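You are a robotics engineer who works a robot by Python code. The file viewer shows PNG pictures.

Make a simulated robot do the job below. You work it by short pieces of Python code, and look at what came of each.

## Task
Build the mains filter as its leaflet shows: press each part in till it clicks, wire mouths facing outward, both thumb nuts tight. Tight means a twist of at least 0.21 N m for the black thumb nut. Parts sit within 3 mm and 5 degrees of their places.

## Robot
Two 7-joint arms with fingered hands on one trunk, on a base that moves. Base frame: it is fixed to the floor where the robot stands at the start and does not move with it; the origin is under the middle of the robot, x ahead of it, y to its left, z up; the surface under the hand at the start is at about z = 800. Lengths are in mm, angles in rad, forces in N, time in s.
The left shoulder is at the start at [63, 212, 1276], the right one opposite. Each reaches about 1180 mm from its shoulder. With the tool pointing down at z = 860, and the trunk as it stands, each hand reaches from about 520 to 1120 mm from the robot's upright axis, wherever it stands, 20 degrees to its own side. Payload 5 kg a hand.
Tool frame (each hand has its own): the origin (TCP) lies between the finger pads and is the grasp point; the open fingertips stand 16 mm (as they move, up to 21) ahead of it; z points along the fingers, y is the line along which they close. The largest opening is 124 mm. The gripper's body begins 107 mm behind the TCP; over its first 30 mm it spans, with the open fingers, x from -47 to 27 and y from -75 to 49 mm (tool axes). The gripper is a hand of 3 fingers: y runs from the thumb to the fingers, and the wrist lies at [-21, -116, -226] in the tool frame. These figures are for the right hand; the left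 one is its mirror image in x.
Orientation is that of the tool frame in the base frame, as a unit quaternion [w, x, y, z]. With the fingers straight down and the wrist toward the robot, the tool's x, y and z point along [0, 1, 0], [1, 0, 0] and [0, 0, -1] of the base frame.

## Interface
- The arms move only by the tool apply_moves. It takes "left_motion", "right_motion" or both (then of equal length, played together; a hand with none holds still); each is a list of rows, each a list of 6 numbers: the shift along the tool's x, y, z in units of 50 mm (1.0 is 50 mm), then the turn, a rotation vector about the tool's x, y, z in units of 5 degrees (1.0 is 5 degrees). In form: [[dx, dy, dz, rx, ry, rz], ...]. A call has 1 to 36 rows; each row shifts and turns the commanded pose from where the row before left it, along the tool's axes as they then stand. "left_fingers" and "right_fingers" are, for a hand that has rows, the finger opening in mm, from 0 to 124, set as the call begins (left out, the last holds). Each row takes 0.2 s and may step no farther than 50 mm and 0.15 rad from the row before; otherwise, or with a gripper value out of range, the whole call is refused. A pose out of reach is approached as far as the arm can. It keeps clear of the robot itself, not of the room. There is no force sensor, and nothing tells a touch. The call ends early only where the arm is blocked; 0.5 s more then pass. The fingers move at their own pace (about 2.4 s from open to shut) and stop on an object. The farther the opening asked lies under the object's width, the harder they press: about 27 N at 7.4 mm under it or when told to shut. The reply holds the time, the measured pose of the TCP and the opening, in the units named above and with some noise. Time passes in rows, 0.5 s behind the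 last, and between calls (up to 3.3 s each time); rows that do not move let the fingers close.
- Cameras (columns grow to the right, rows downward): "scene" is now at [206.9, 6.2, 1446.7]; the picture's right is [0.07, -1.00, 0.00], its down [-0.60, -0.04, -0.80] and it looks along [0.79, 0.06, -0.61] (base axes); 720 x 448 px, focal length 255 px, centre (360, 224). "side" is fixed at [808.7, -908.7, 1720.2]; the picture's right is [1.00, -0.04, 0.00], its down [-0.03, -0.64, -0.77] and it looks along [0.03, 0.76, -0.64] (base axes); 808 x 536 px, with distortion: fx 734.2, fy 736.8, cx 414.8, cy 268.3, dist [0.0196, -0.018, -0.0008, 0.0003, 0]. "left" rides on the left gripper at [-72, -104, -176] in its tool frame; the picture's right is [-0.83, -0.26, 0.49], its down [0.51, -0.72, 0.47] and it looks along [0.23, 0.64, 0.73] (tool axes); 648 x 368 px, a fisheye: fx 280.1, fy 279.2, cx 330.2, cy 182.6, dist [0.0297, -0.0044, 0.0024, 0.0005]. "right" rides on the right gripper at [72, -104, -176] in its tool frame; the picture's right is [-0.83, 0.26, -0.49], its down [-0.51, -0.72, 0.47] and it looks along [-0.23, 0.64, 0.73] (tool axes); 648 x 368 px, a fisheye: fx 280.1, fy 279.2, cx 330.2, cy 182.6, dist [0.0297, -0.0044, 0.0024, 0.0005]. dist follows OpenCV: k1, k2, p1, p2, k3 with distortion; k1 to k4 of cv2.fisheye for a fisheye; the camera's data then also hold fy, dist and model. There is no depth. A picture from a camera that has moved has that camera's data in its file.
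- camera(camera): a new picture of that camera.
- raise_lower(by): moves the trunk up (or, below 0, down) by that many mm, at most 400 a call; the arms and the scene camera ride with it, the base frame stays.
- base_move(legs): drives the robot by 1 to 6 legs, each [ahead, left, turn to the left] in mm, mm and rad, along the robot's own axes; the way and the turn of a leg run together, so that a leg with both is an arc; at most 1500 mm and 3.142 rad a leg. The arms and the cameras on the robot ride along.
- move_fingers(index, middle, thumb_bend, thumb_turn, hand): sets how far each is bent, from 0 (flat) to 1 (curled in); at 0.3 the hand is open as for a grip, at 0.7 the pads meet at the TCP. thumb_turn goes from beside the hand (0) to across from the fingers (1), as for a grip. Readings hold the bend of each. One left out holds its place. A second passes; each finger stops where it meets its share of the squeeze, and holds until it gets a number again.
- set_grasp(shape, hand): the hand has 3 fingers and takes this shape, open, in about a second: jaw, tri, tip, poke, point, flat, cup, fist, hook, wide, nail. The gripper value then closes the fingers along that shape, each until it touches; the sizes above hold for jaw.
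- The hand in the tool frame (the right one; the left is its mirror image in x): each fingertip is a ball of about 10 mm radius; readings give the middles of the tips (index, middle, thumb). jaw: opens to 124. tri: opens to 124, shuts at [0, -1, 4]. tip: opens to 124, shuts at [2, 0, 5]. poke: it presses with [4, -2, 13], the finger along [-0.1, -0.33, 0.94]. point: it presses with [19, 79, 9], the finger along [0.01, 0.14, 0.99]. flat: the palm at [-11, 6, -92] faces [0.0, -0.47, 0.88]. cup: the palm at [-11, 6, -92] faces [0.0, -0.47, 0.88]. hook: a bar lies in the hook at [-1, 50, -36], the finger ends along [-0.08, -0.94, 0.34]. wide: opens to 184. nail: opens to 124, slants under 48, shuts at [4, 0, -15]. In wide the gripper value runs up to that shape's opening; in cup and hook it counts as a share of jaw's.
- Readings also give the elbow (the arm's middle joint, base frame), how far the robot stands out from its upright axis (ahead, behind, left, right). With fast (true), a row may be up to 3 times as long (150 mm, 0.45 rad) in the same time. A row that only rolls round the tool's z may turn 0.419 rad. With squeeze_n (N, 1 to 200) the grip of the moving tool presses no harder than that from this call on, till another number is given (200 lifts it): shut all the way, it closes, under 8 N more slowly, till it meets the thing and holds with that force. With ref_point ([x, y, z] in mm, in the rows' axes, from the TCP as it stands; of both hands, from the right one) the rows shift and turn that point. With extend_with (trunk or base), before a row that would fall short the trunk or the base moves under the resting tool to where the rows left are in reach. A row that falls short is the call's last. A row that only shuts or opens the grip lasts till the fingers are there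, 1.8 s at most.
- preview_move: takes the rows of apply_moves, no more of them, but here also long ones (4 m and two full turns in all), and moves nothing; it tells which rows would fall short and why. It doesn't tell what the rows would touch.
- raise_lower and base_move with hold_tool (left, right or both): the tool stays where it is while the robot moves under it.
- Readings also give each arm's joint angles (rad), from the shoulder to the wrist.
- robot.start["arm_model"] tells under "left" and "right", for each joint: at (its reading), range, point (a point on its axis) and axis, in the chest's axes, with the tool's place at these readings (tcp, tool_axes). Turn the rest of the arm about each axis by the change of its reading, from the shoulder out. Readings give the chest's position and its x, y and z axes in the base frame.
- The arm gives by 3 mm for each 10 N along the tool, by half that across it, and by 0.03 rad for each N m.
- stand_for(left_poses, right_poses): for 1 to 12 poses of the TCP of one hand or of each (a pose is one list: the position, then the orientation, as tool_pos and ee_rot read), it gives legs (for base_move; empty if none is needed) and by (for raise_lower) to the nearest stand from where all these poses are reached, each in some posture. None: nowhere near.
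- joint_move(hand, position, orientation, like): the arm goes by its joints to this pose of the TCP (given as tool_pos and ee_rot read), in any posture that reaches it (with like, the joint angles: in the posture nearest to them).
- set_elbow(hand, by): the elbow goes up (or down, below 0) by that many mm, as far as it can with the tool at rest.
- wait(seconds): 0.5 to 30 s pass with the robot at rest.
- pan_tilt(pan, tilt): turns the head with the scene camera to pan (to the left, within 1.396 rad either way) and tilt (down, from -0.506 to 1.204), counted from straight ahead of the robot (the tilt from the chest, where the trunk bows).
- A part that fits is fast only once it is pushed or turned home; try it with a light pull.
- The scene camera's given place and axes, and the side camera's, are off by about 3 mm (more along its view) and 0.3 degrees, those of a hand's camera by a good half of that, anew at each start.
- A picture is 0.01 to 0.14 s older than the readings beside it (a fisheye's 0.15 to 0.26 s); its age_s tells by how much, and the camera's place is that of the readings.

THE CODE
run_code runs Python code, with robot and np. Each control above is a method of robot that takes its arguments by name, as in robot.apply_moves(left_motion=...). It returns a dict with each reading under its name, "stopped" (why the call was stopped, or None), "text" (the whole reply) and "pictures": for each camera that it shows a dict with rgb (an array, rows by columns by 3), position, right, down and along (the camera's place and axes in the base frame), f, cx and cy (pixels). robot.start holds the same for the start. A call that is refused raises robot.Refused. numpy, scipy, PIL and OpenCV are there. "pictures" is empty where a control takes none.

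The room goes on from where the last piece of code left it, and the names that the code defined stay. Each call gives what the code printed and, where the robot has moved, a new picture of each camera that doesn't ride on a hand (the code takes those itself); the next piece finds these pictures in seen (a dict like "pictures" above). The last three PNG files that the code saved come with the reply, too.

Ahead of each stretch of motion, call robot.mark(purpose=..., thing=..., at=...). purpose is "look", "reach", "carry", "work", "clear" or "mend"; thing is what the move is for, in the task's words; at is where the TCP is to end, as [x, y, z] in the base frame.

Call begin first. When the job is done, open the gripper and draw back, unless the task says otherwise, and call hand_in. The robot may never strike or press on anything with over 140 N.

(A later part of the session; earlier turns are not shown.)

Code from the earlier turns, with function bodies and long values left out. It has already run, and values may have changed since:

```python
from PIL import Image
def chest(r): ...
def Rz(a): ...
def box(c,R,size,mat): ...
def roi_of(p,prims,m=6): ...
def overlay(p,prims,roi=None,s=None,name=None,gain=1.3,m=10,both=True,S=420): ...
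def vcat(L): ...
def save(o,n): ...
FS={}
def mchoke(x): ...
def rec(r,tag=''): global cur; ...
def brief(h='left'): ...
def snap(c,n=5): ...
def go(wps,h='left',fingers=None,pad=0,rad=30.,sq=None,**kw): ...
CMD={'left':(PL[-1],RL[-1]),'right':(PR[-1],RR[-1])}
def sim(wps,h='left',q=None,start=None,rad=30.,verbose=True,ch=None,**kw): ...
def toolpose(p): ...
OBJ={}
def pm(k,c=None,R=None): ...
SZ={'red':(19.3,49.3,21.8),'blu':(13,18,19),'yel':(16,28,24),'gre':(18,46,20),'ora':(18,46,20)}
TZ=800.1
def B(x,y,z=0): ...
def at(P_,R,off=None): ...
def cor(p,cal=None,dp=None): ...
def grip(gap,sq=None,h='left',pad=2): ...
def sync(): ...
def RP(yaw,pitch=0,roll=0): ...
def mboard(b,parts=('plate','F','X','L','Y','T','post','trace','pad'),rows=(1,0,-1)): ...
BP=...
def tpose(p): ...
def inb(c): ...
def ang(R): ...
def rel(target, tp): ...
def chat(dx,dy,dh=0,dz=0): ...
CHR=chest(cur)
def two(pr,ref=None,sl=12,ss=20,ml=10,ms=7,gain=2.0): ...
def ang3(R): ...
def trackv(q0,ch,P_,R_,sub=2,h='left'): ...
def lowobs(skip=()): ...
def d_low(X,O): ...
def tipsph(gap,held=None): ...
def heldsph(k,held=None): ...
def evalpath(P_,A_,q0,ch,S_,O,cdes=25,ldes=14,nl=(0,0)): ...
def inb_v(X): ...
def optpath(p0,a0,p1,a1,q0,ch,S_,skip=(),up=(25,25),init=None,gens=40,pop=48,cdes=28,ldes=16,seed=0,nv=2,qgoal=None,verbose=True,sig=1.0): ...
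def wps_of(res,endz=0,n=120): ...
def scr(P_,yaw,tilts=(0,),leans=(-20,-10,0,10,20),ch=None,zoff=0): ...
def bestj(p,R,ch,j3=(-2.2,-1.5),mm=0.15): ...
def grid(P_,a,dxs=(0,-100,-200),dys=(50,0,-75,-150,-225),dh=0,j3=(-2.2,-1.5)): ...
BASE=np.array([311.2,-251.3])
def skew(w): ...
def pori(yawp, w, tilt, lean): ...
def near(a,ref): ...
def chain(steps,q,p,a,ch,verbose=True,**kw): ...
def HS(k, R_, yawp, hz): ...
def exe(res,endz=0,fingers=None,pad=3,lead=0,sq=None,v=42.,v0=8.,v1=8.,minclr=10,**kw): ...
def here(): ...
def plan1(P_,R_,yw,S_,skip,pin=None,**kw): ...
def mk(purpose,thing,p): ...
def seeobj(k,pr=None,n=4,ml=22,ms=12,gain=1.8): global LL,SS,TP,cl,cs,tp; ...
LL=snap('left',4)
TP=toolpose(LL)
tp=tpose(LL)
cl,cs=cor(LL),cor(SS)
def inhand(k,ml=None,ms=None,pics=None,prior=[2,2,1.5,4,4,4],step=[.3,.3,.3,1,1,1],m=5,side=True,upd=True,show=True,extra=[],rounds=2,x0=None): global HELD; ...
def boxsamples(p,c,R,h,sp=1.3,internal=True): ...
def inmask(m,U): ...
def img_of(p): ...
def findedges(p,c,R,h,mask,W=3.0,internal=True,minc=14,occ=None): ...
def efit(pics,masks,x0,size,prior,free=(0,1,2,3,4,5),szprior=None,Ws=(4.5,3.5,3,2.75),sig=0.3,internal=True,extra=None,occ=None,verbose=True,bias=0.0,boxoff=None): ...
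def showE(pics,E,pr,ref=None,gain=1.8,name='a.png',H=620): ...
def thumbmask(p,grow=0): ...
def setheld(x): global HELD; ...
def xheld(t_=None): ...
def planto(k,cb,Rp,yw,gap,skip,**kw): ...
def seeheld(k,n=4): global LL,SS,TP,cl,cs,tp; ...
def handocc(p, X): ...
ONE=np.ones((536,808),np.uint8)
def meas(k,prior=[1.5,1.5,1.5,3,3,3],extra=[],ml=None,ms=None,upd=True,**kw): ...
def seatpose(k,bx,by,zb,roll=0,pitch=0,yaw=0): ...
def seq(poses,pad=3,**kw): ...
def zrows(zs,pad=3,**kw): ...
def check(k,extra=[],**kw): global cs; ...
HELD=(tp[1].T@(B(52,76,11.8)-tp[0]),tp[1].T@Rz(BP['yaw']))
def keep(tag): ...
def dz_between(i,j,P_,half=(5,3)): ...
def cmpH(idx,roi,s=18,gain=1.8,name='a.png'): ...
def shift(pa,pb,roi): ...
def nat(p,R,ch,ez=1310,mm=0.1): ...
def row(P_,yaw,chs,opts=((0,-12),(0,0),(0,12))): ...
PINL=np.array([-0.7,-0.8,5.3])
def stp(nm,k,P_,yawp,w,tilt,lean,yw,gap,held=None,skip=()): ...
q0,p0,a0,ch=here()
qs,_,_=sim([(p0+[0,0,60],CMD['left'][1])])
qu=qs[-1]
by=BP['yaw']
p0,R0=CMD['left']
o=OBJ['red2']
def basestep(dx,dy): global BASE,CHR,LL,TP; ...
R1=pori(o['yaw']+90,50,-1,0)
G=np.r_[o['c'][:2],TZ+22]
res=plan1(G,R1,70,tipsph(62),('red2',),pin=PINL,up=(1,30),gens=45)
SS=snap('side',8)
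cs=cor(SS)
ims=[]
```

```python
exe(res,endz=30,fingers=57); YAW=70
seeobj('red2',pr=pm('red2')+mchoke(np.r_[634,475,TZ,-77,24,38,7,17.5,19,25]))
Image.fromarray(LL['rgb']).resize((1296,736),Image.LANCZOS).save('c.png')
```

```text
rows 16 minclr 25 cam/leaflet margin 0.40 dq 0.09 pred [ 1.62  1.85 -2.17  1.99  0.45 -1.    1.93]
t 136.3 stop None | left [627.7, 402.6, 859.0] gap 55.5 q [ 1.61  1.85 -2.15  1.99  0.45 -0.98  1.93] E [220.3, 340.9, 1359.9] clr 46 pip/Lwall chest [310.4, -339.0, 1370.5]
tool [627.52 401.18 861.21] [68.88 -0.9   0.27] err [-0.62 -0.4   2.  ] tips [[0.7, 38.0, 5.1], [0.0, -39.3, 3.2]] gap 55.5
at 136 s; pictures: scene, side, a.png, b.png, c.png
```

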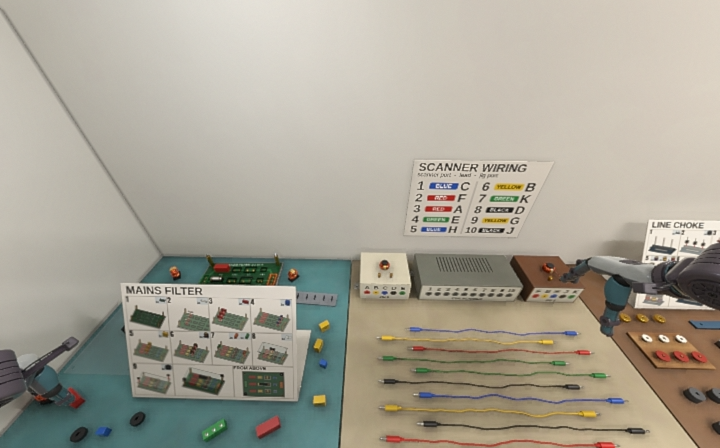

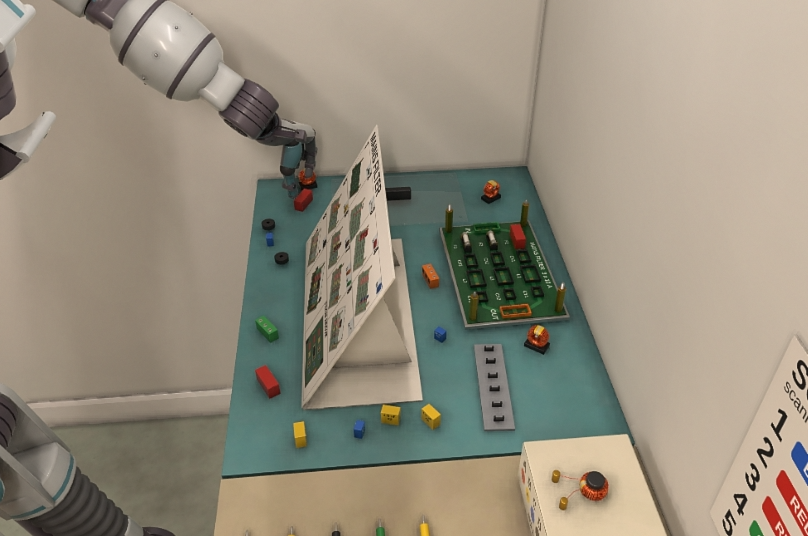

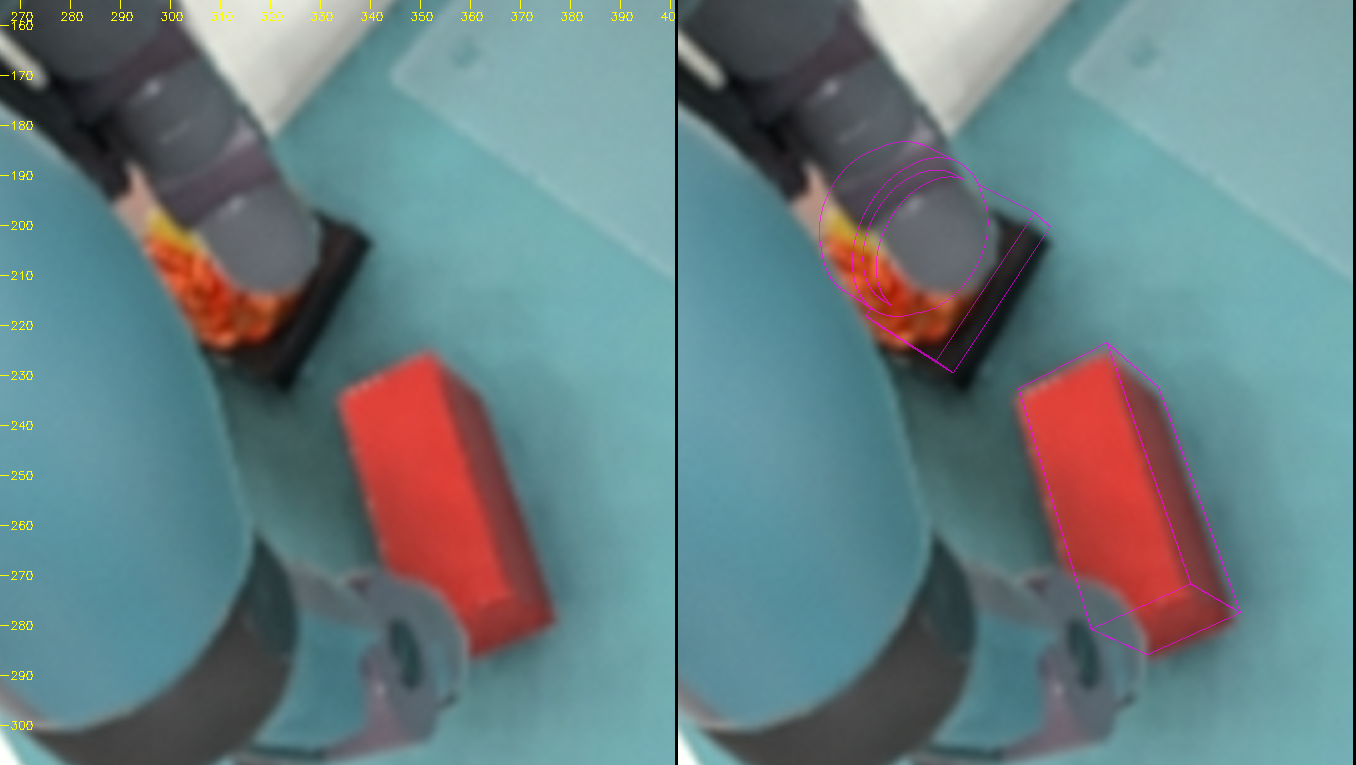

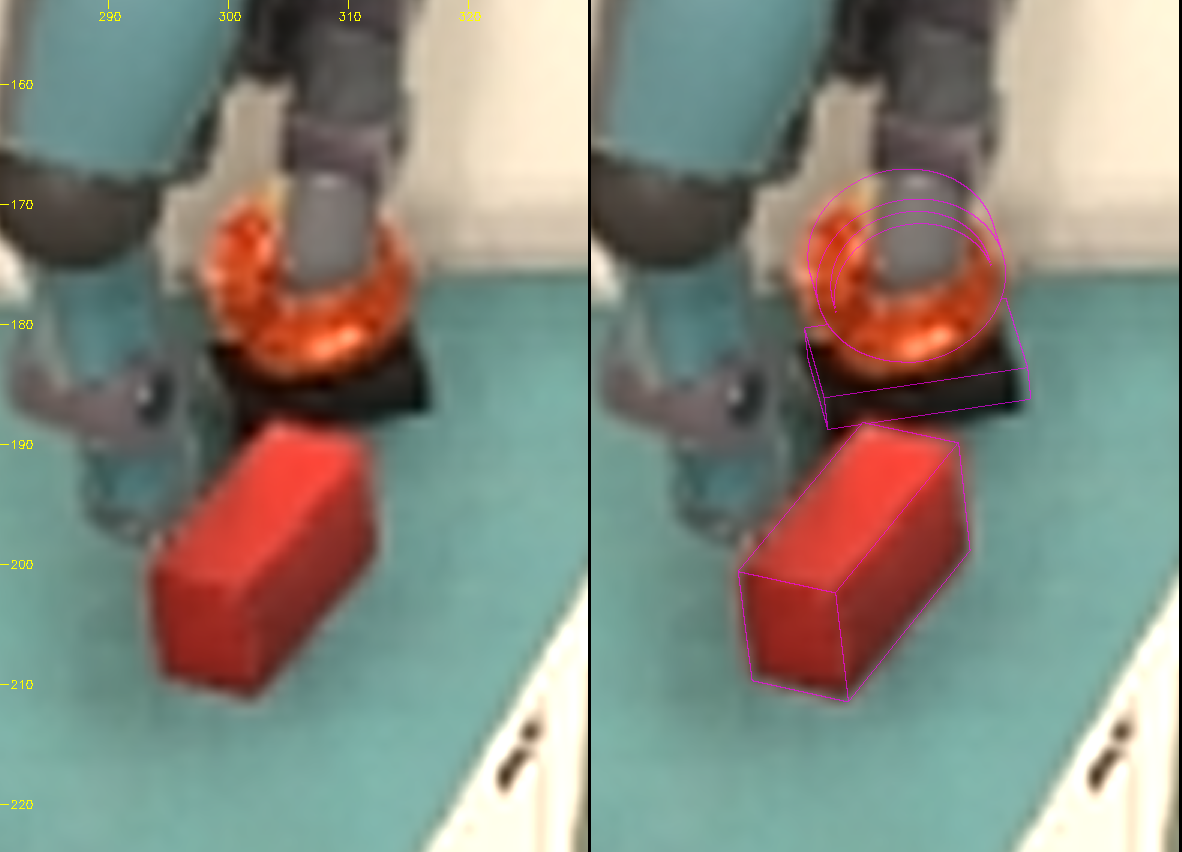

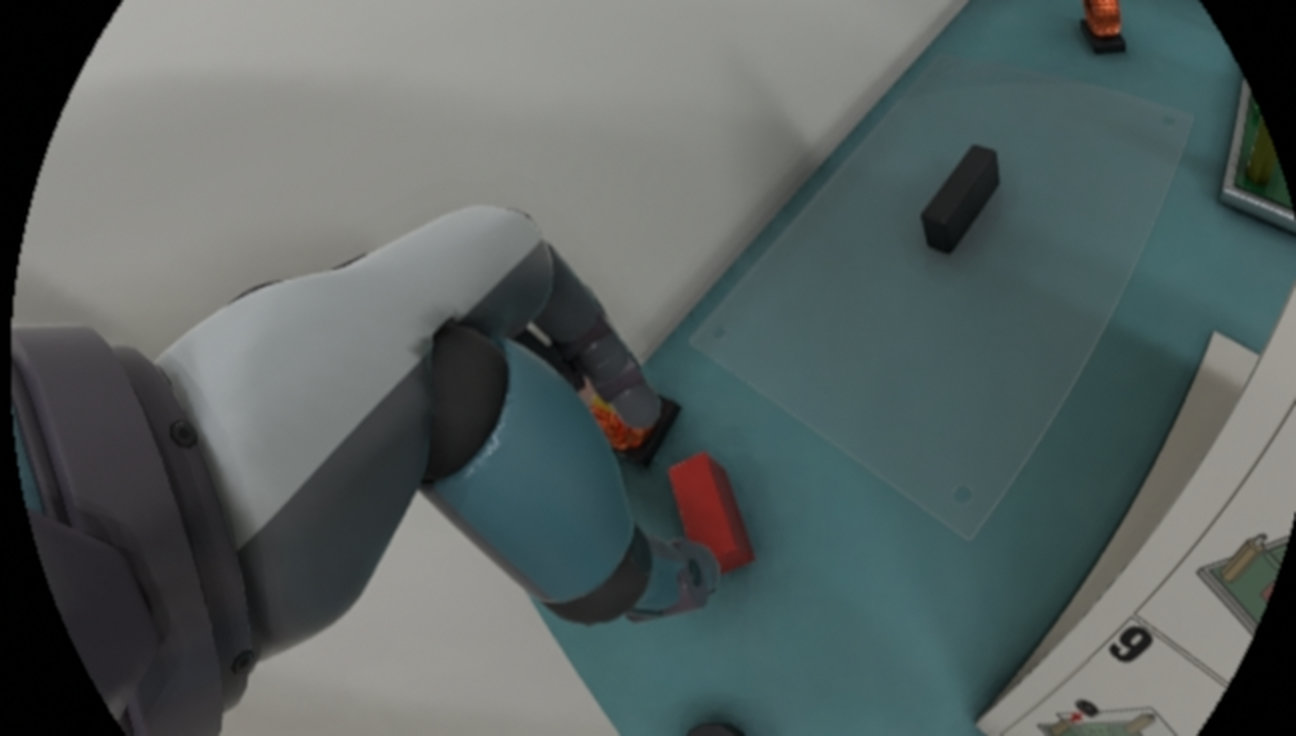

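```python
KEEP={'L_red2':LL}
def skew(w): return np.degrees(np.arctan2(np.interp(w,[10,13,16,20,28,50],[3.8,3.0,2.6,2.3,1.3,0.0]),w+17.5))
def fitpick(k,ml=None,ms=None,side=True,show=True,szprior=None):
    global tp,cl
    o=OBJ[k]; s=SZ[k[:3]]; x0=np.r_[o['c'][:2],TZ+s[2]/2,o['yaw'],0,0]; ml=thumbmask(LL) if ml is None else ml
    if side: xs,Es,sds=efit([cs],[ONE if ms is None else ms],x0,s,[1.2,1.2,1,2,1,1],free=(0,1,3),occ=handocc,verbose=False)
    else: xs,Es,sds=np.r_[x0,s],[[]],np.array([1,1,1,2.])
    xh,Eh,sdh=efit([cl],[ml],xs[:6],s,[1.6,1.6,1.2,3,1,1],free=(0,1,2,3),verbose=False,szprior=szprior,Ws=(6,4.5,3.5,3,2.75))
    w=1/np.array([sds[3],sdh[3]])**2; yaw=w@[xs[3],xh[3]]/w.sum()
    print('side',xs[:4],sds[[0,1,3]],'hand',xh[:4],sdh[:4],'n',len(Eh[0]),xh[6:])
    showE([cl,cs],[Eh[0],Es[0]],[box(xh[:3],Rz(xh[3]),xh[6:],'p')])
    d=xs[:3]-xh[:3]; tp=(tp[0]+d,tp[1]); o['c']=xs[:3]; o['yaw']=yaw; print('tool corr',d,'yaw',yaw)
fitpick('red2')
o=OBJ['red2']; R1=pori(o['yaw']+90,50,-1,0); PINL=np.array([0,-0.3,4.2]); g=at(np.r_[o['c'][:2],TZ+21.8],R1,PINL); print(g[0],ang3(R1))
```

```text
side [628.98 399.69 813.7  -22.36] [0.32 0.58 1.11] hand [627.33 398.8  814.34 -22.64] [0.11 0.42 0.71 0.33] n 124 [19.1 49.7 23.6]
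tool corr [ 1.64  0.88 -0.64] yaw -22.613788767447527
[629.06 399.9  827.91] [67.39 -1.   -0.  ]
at 136 s; pictures: a.png
```

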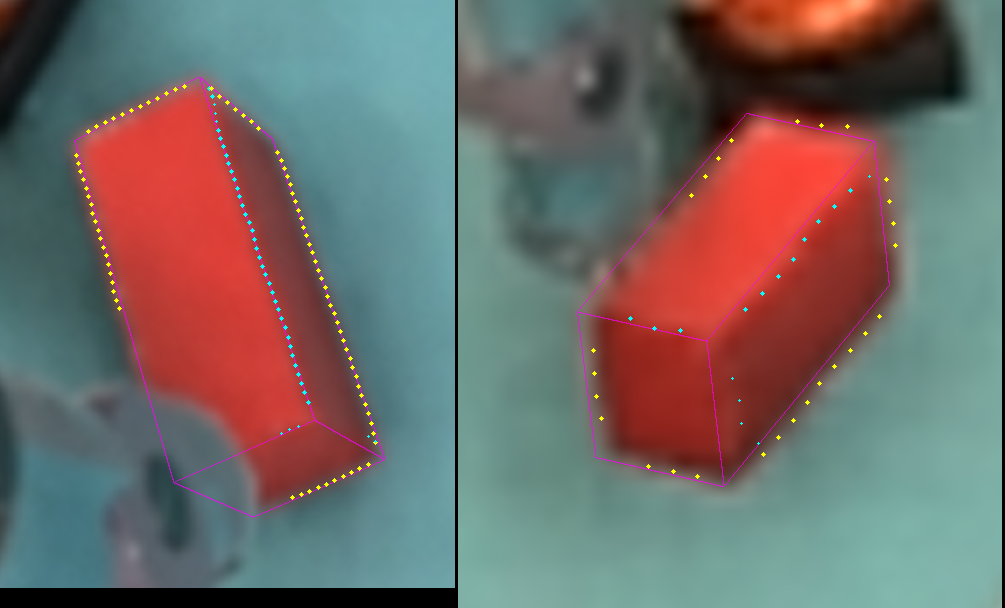

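```python
def descend(g,tp_,v=14.):
    t=rel(g,tp_); p0,R0=CMD['left']; dz=p0[2]-t[0][2]
    return go([(t[0]+[0,0,dz*0.62],t[1]),t],v=v,v0=7,v1=4,rad=8)
def aftergrip(k):
    global LL,SS,TP,cl,cs,tp,HELD
    d=tp[0]-TP[0]
    LL=snap('left',4); SS=snap('side',4); TP=toolpose(LL); LL['dp']=np.r_[d,0,0,0]; tp=tpose(LL); cl,cs=cor(LL),cor(SS); o=OBJ[k]
    print('tool',tp[0],ang3(tp[1]),'vs goal',tp[0]-g[0],'tips',cur['left_fingertips'][::2],cur['left_finger_gap'])
    HELD=(tp[1].T@(o['c']-tp[0]),tp[1].T@Rz(o['yaw']))
descend(g,tp); grip(0,sq=15,pad=1)
aftergrip('red2'); x=meas('red2',prior=[2,2,1.2,3,2,3])
```

```text
tool [629.03 400.04 826.81] [67.63 -1.02 -0.22] vs goal [-0.03  0.15 -1.09] tips [[-0.3, 30.5, 4.1], [-0.1, -32.6, 2.5]] 42.8
efit [629.33 398.13 814.03 -23.23  -0.19   0.53  19.1   49.7   23.6 ] 
   d [ 0.36 -1.55  0.33 -0.61 -0.19  0.53  0.    0.    0.  ] sd [0.15 0.68 0.74 0.51 1.4  0.62] n [99, 32] mad [0.12, 0.18]
held [-1.06 -1.88 12.75] board [-369.16  277.27   -1.47] [-28.43  -0.19   0.53]
at 139 s; pictures: scene, side, a.png
```

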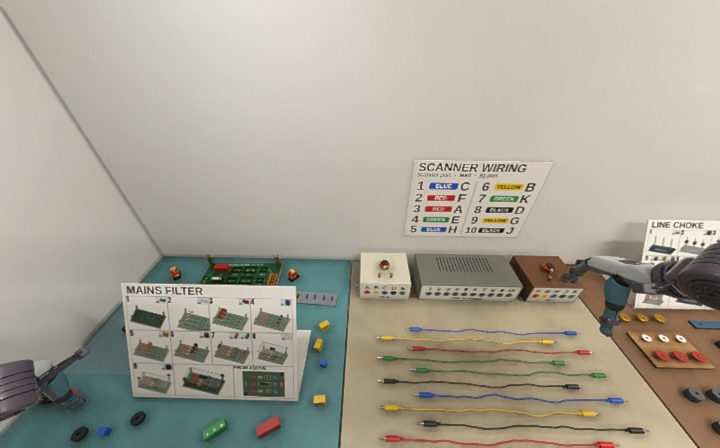

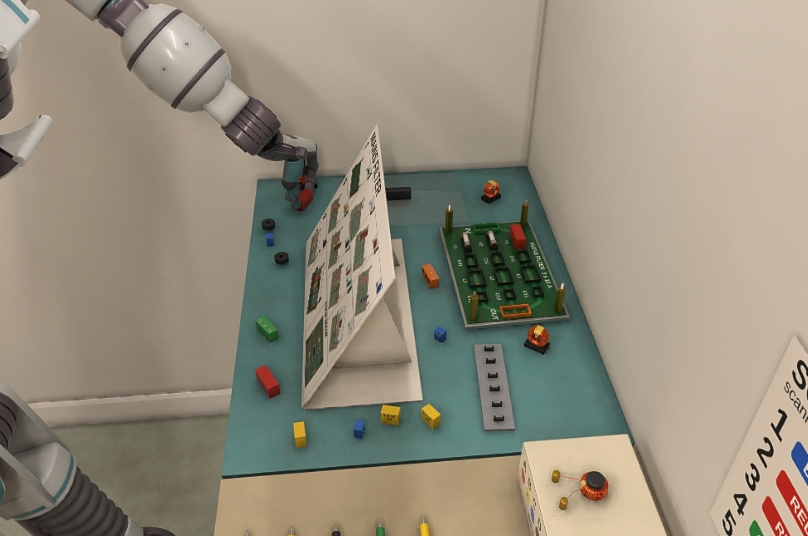

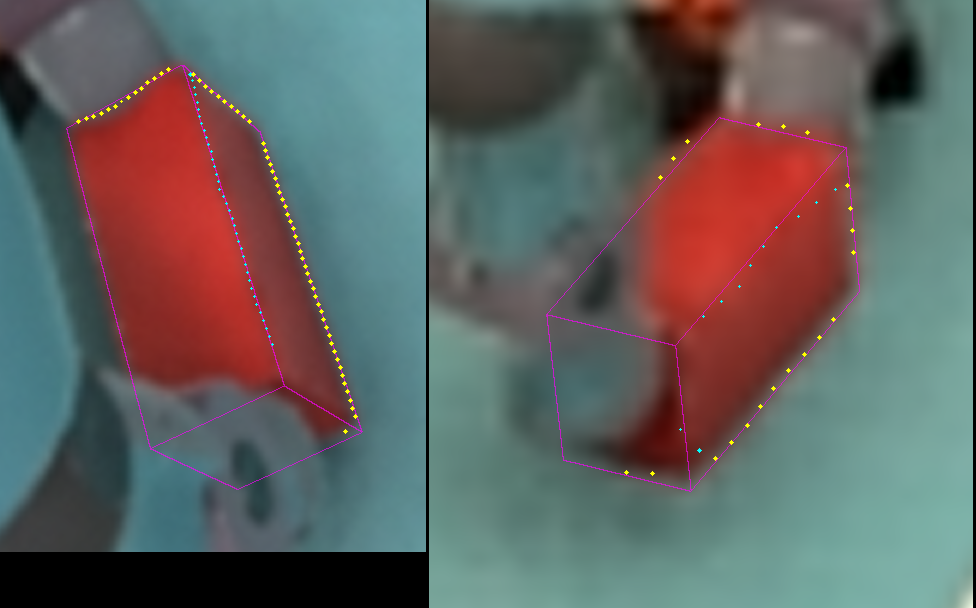

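```python
RPYAW=BP['yaw']
res=planto('red2',B(0,76,11.8),Rz(RPYAW),97,46,('red2','F2'),up=(28,30),gens=45); print(res['cl'].round(0))
assert res['c'].min()>15
mk('carry','red fuse cover',res['p1'])
exe(res,endz=25,v0=5); YAW=97
x=check('red2',extra=mboard(BP,('F',),(0,)))
```

```text
hand [1013.94  232.66  840.08] [96.07 -1.2   0.32]
cost 623 len 525 zmax 934 | clr min 27 end 33 low 12 | margin 0.38 J6max -0.94 | qend [ 1.55  0.9  -1.95  1.29  1.02 -1.42  2.29]
[ -7.  10.  12.  14.  17.  21.  26.  34.  42.  53.  58.  62.  64.  57.  52.  51.  53.  57.  60.  63.  68.  61.  46.  33.  22.  16.  16.  21.  28.  37.  40.
  34.  28.  23.  19. -11.]
rows 15 minclr 27 flange/leaflet margin 0.41 dq 0.16 pred [ 1.58  0.92 -1.94  1.33  1.02 -1.45  2.28]
t 142.6 stop None | left [1013.2, 231.1, 863.7] gap 42.8 q [ 1.56  0.92 -1.93  1.32  1.01 -1.46  2.28] E [635.0, 231.3, 1301.4] clr 35 cam/Bwall chest [308.0, -338.8, 1372.3]
dp [ 0.2   1.72 -0.88  0.01 -0.01 -0.04] n 14 rms 0.25 max 0.68
tool [1015.31  232.31  865.83] [95.9  -1.42  0.34] err [ 1.37 -0.35  0.75] [-0.17 -0.22  0.02] tips [[-0.3, 30.5, 4.1], [0.0, -31.8, 3.1]] gap 42.8
part in board [ 1.33 75.57 37.54] ang [-0.17  0.22 -0.02]
efit [1016.03  231.19  851.09    4.67    0.58   -1.07   19.1    49.7    23.6 ] 
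   d [-0.56  0.32 -1.96 -0.37  0.36 -1.05  0.    0.    0.  ] sd [0.25 0.55 0.61 0.65 2.   0.79] n [93, 25] mad [0.2, 0.35]
board [ 0.8  75.94 35.58] [-0.54  0.58 -1.07]
at 143 s; pictures: scene, side, a.png
```

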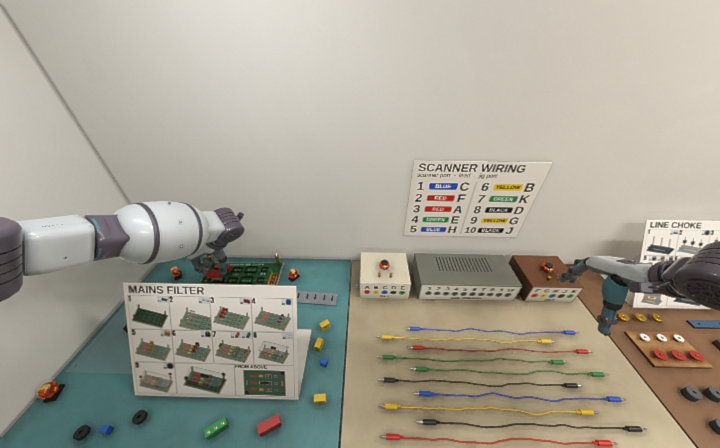

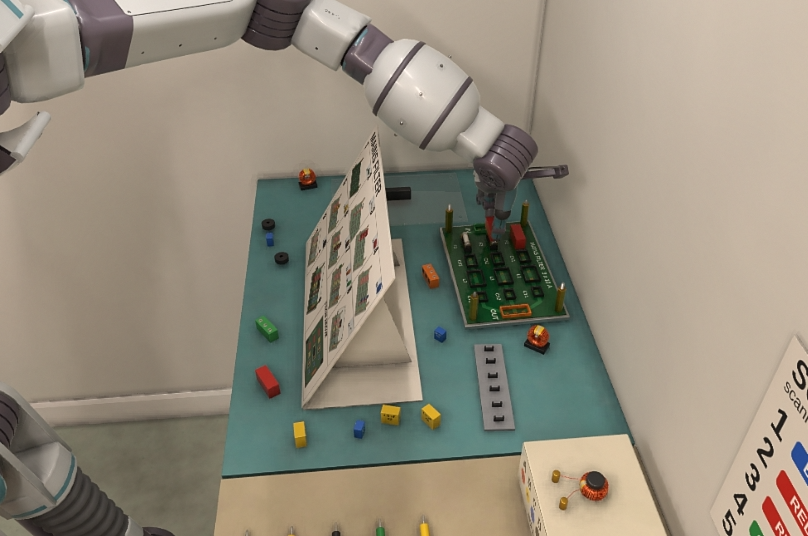

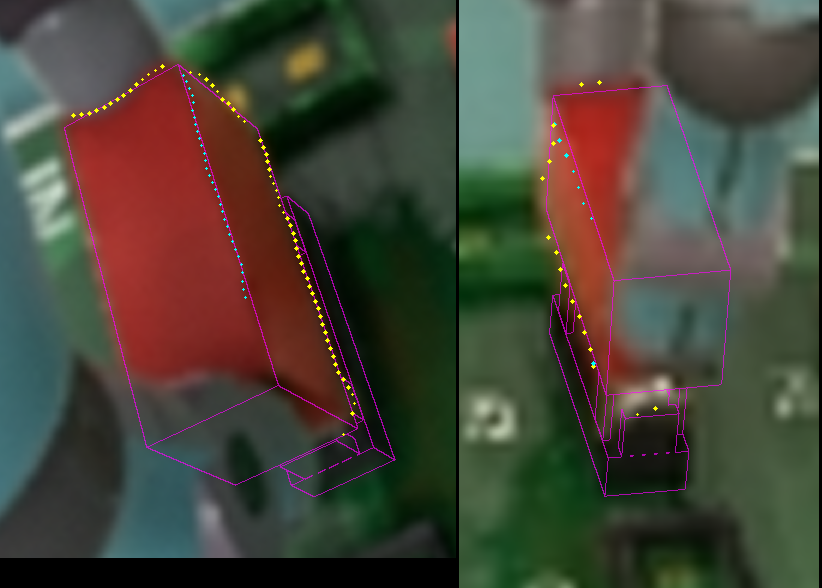

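```python
x,E,sd=efit([cl],[thumbmask(LL,-3)],xheld(),SZ['red'],[.7,.7,.7,2,1,2]); print(inb(x[:3]),ang(RP(*x[3:6])))
pr=[box(x[:3],RP(*x[3:6]),x[6:],'p')]+mboard(BP,('F',),(0,)); two(pr,gain=2.0)
```

```text
efit [1016.62  230.58  852.9     4.97    0.09   -1.24   19.1    49.7    23.6 ] 
   d [ 0.03 -0.29 -0.15 -0.06 -0.14 -1.22  0.    0.    0.  ] sd [0.24 0.42 0.54 0.47 0.94 0.64] n [113] mad [0.18]
[ 1.33 75.28 37.39] [-0.23  0.09 -1.24]
at 143 s; pictures: a.png, b.png
```

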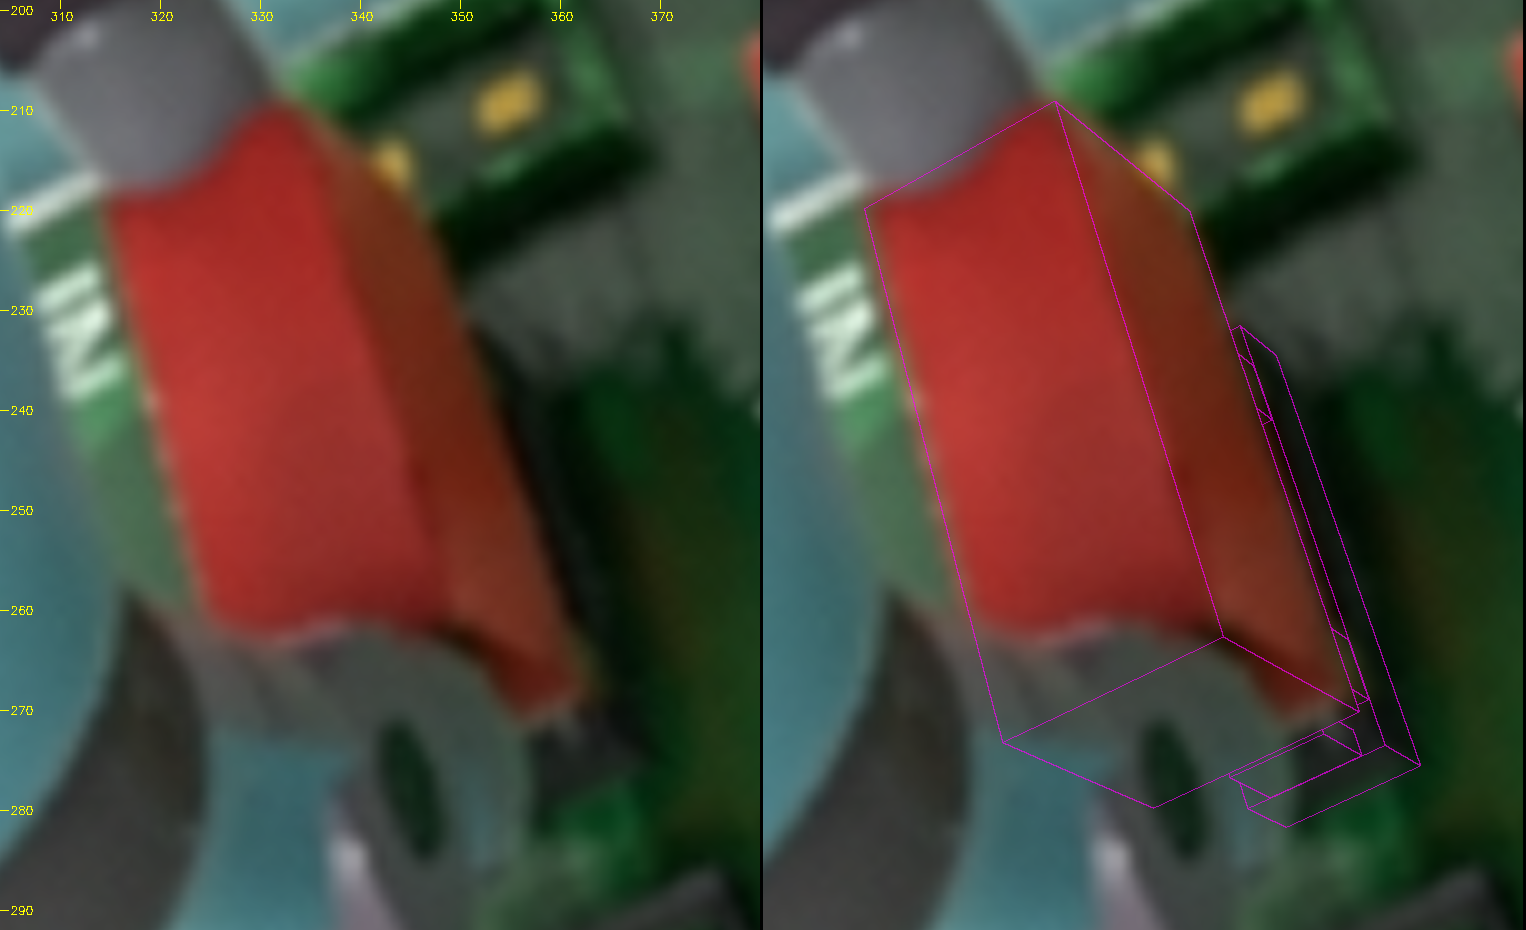

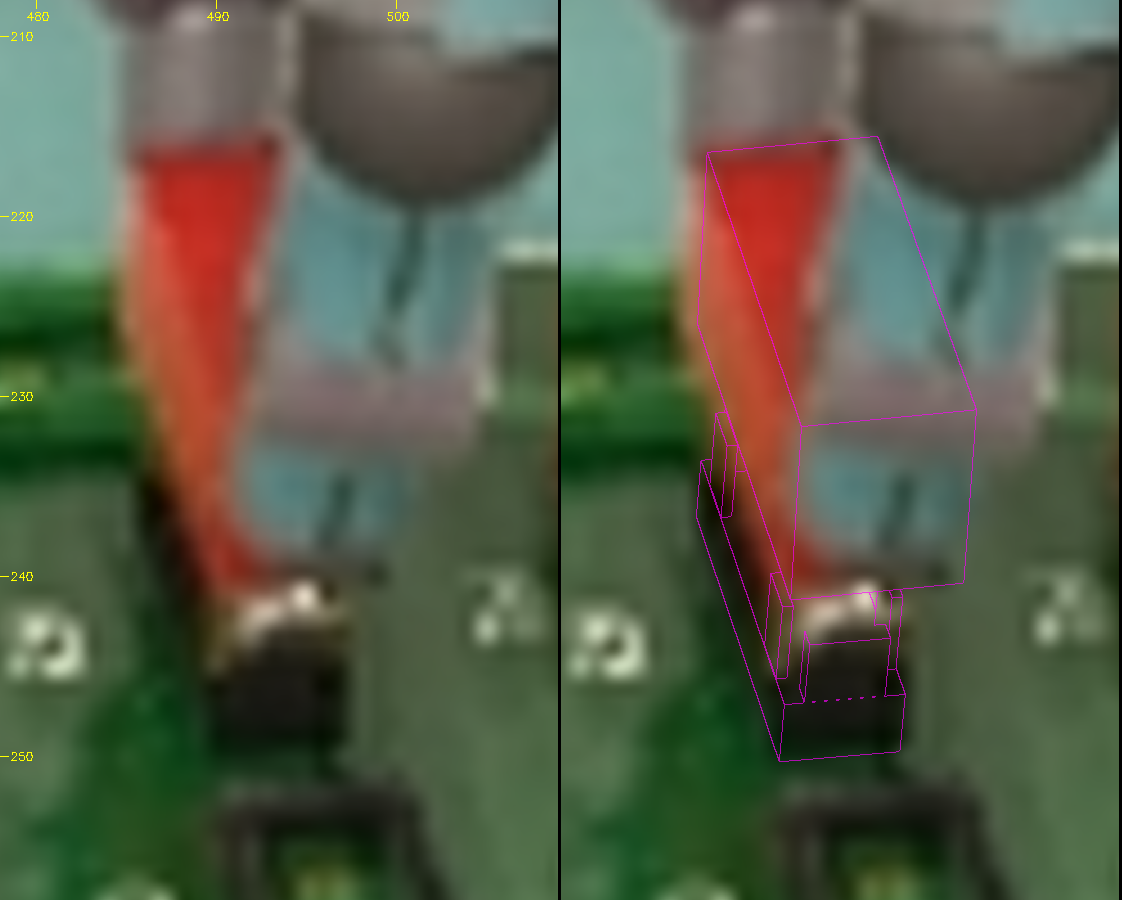

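```python
setheld(np.r_[B(1.0,75.6,36.6),BP['yaw']-0.35,0.3,-1.1])
seq([seatpose('red2',0,76,z_,roll=-0.4) for z_ in(22.5,20,17,14,11)])
x=check('red2',prior=[.8,.8,.8,2,1.5,2],extra=mboard(BP,('F',),(0,)))
```

```text
held [-0.72 -1.87 13.69] board [ 1.  75.6 36.6] [-0.35  0.3  -1.1 ]
dp [ 2.12  1.38 -0.76  0.01 -0.02 -0.06] n 13 rms 0.32 max 0.88
tool [1015.34  232.32  851.62] [96.3  -0.69 -0.17] err [ 2.36 -0.73  0.34] [-0.11  0.22  0.22] tips [[-1.1, 30.1, 4.7], [0.8, -33.1, 3.4]] gap 42.1
part in board [ 0.93 75.43 22.41] ang [ 0.06 -0.44 -0.61]
efit [1016.14  230.67  837.84    4.72   -0.43   -0.11   19.1    49.7    23.6 ] 
   d [-0.06 -0.03 -0.08 -0.55  0.01  0.5   0.    0.    0.  ] sd [0.23 0.46 0.55 0.59 1.3  0.49] n [98, 21] mad [0.1, 0.28]
board [ 0.86 75.41 22.33] [-0.49 -0.43 -0.11]
at 144 s; pictures: scene, side, a.png
```

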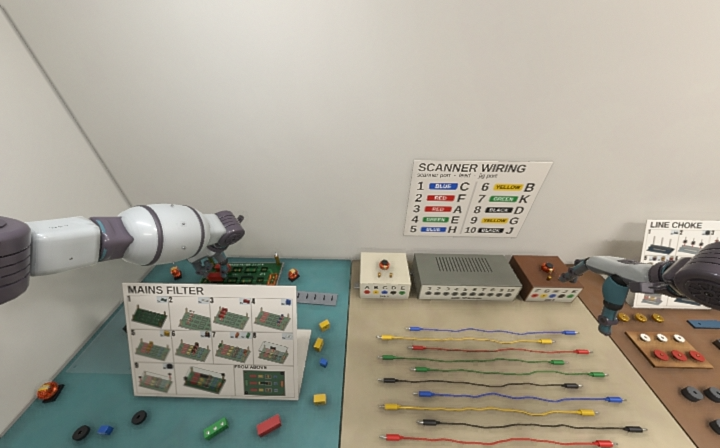

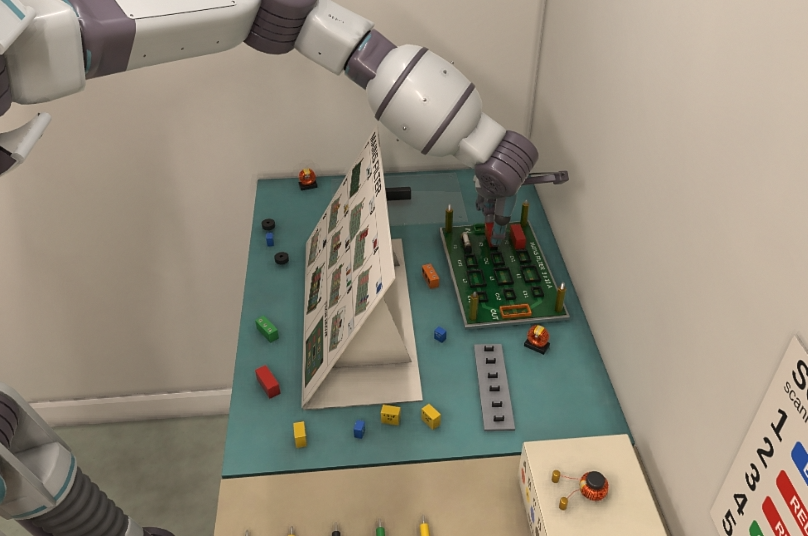

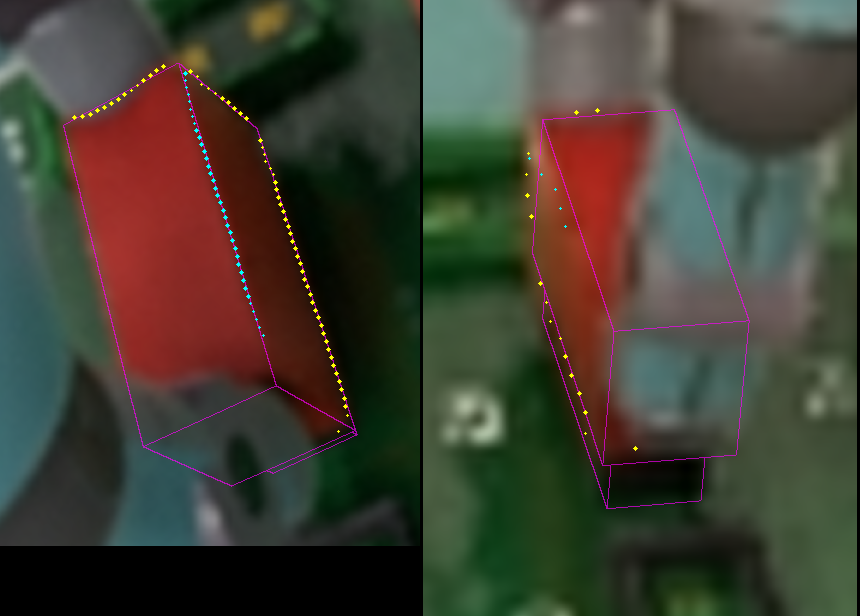

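```python
FREE=(tp[0]-CMD['left'][0])[2]
mk('work','red fuse cover',seatpose('red2',0,76,0)[0])
seq([seatpose('red2',0.2,75.9,z_) for z_ in(9,6.5,3.5,0.5,-3,-6.5,-9)])
x=check('red2',prior=[.8,.8,3,2,1.5,2]); i0=keep('red2 press'); print('force ~',((tp[0]-CMD['left'][0])[2]-FREE)/0.3)
```

```text
dp [ 0.67  0.72 -0.53  0.   -0.   -0.09] n 10 rms 0.21 max 0.43
tool [1014.51  232.39  840.22] [96.34 -1.2  -0.58] err [ 2.14 -0.96  8.53] [0.   0.16 0.41] tips [[-1.1, 30.1, 4.7], [0.0, -33.8, 2.8]] gap 42.5
part in board [ 0.01 75.7  10.99] ang [ 0.1   0.06 -0.19]
efit [1015.26  230.65  826.53    5.05    0.14   -0.59   19.1    49.7    23.6 ] 
   d [-0.   -0.23  0.03 -0.26  0.08 -0.4   0.    0.    0.  ] sd [0.32 0.53 0.77 0.67 1.36 0.82] n [73, 27] mad [0.11, 0.46]
board [-0.02 75.48 11.02] [-0.16  0.14 -0.59]
force ~ 27.302424867480493
at 146 s; pictures: scene, side, a.png
```

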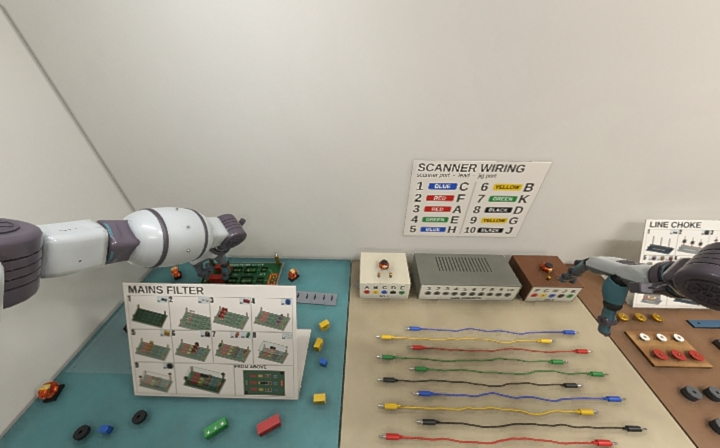

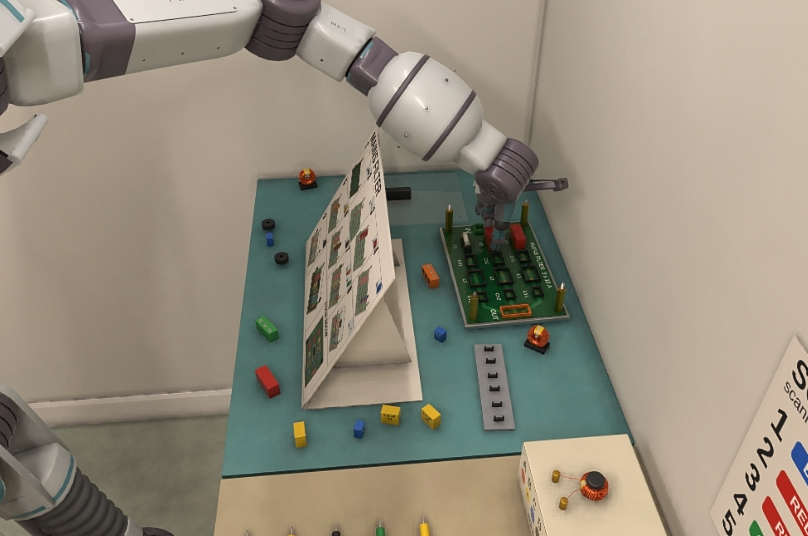

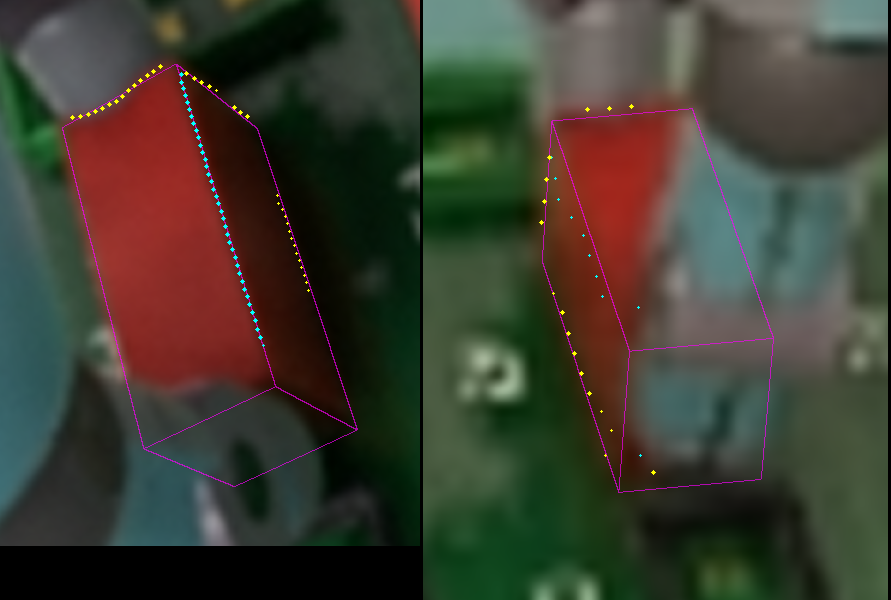

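```python
zp=tp[0][2]
zrows([3,6.5,9,10.3,10.9])
x=check('red2',prior=[.8,.8,3,2,1.5,2]); i1=keep('red2 pull'); print('force ~',((tp[0]-CMD['left'][0])[2]-FREE)/0.3,'tool rose',tp[0][2]-zp,dz_between(i0,i1,B(-9.5,76,12),(2,6)))
```

```text
dp [ 1.35  1.36  0.03  0.03 -0.02 -0.09] n 10 rms 0.23 max 0.50
tool [1014.18  232.86  842.06] [96.28 -1.28 -0.84] err [ 1.81 -0.49 -0.53] [-0.06  0.08  0.15] tips [[-0.9, 29.3, 5.2], [-1.0, -34.1, 4.4]] gap 41.6
part in board [-0.35 76.22 12.83] ang [0.05 0.14 0.07]
efit [1015.23  231.24  826.58    4.97    0.03   -0.59   19.1    49.7    23.6 ] 
   d [ 0.37 -0.13 -1.75 -0.29 -0.11 -0.66  0.    0.    0.  ] sd [0.34 0.54 0.84 0.68 1.36 1.2 ] n [58, 26] mad [0.14, 0.29]
board [ 0.01 76.06 11.08] [-0.24  0.03 -0.59]
force ~ -2.8914284008612867 tool rose 1.8418440194974437 [ 0.16 -1.31]
at 148 s; pictures: scene, side, a.png
```

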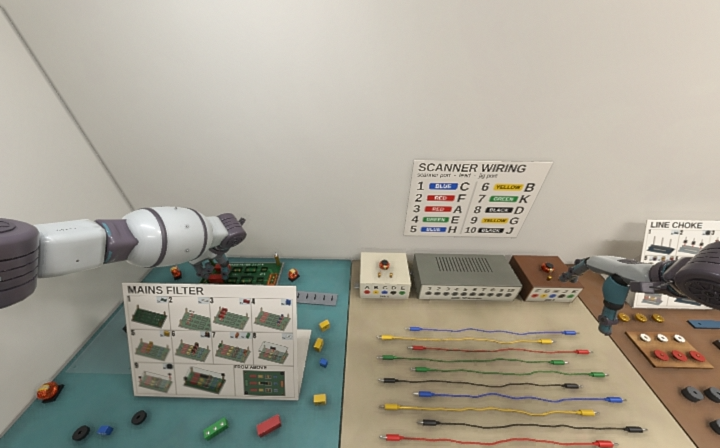

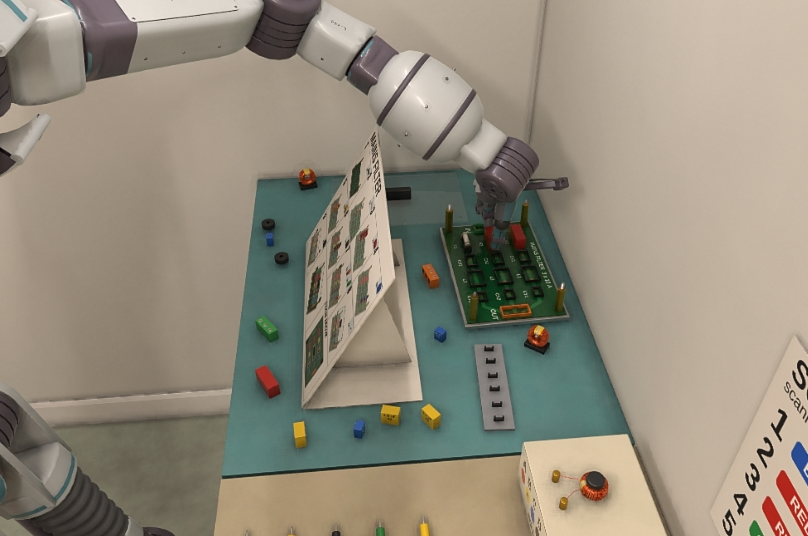

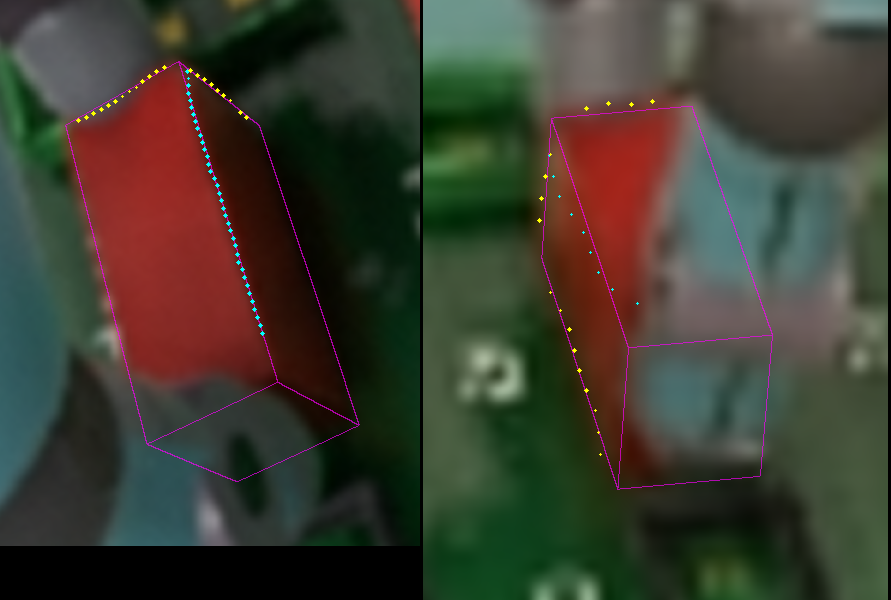

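```python
zrows([0.6,1.3])
x=check('red2',prior=[.8,.8,3,2,1.5,2]); i2=keep('red2 pull2'); print('force ~',((tp[0]-CMD['left'][0])[2]-FREE)/0.3,'tool rose',tp[0][2]-zp)
cmpH([i0,i1,i2],(480,218,508,254),s=18,name='b.png')
```

```text
dp [ 1.42  1.39  0.07  0.02 -0.02 -0.08] n 10 rms 0.22 max 0.49
tool [1014.11  232.98  842.37] [96.28 -1.29 -0.88] err [ 1.74 -0.37 -1.52] [-0.06  0.08  0.11] tips [[-0.9, 29.3, 5.2], [-1.0, -34.1, 4.4]] gap 41.5
part in board [-0.42 76.34 13.13] ang [0.05 0.14 0.12]
efit [1015.05  231.16  826.25    5.25    0.06   -0.43   19.1    49.7    23.6 ] 
   d [ 0.26 -0.32 -2.39 -0.   -0.08 -0.55  0.    0.    0.  ] sd [0.36 0.56 0.85 0.68 1.36 1.03] n [63, 26] mad [0.14, 0.41]
board [-0.19 76.   10.74] [ 0.05  0.06 -0.43]
force ~ -6.208350241666571 tool rose 2.1467674672558132
at 149 s; pictures: scene, side, a.png, b.png
```

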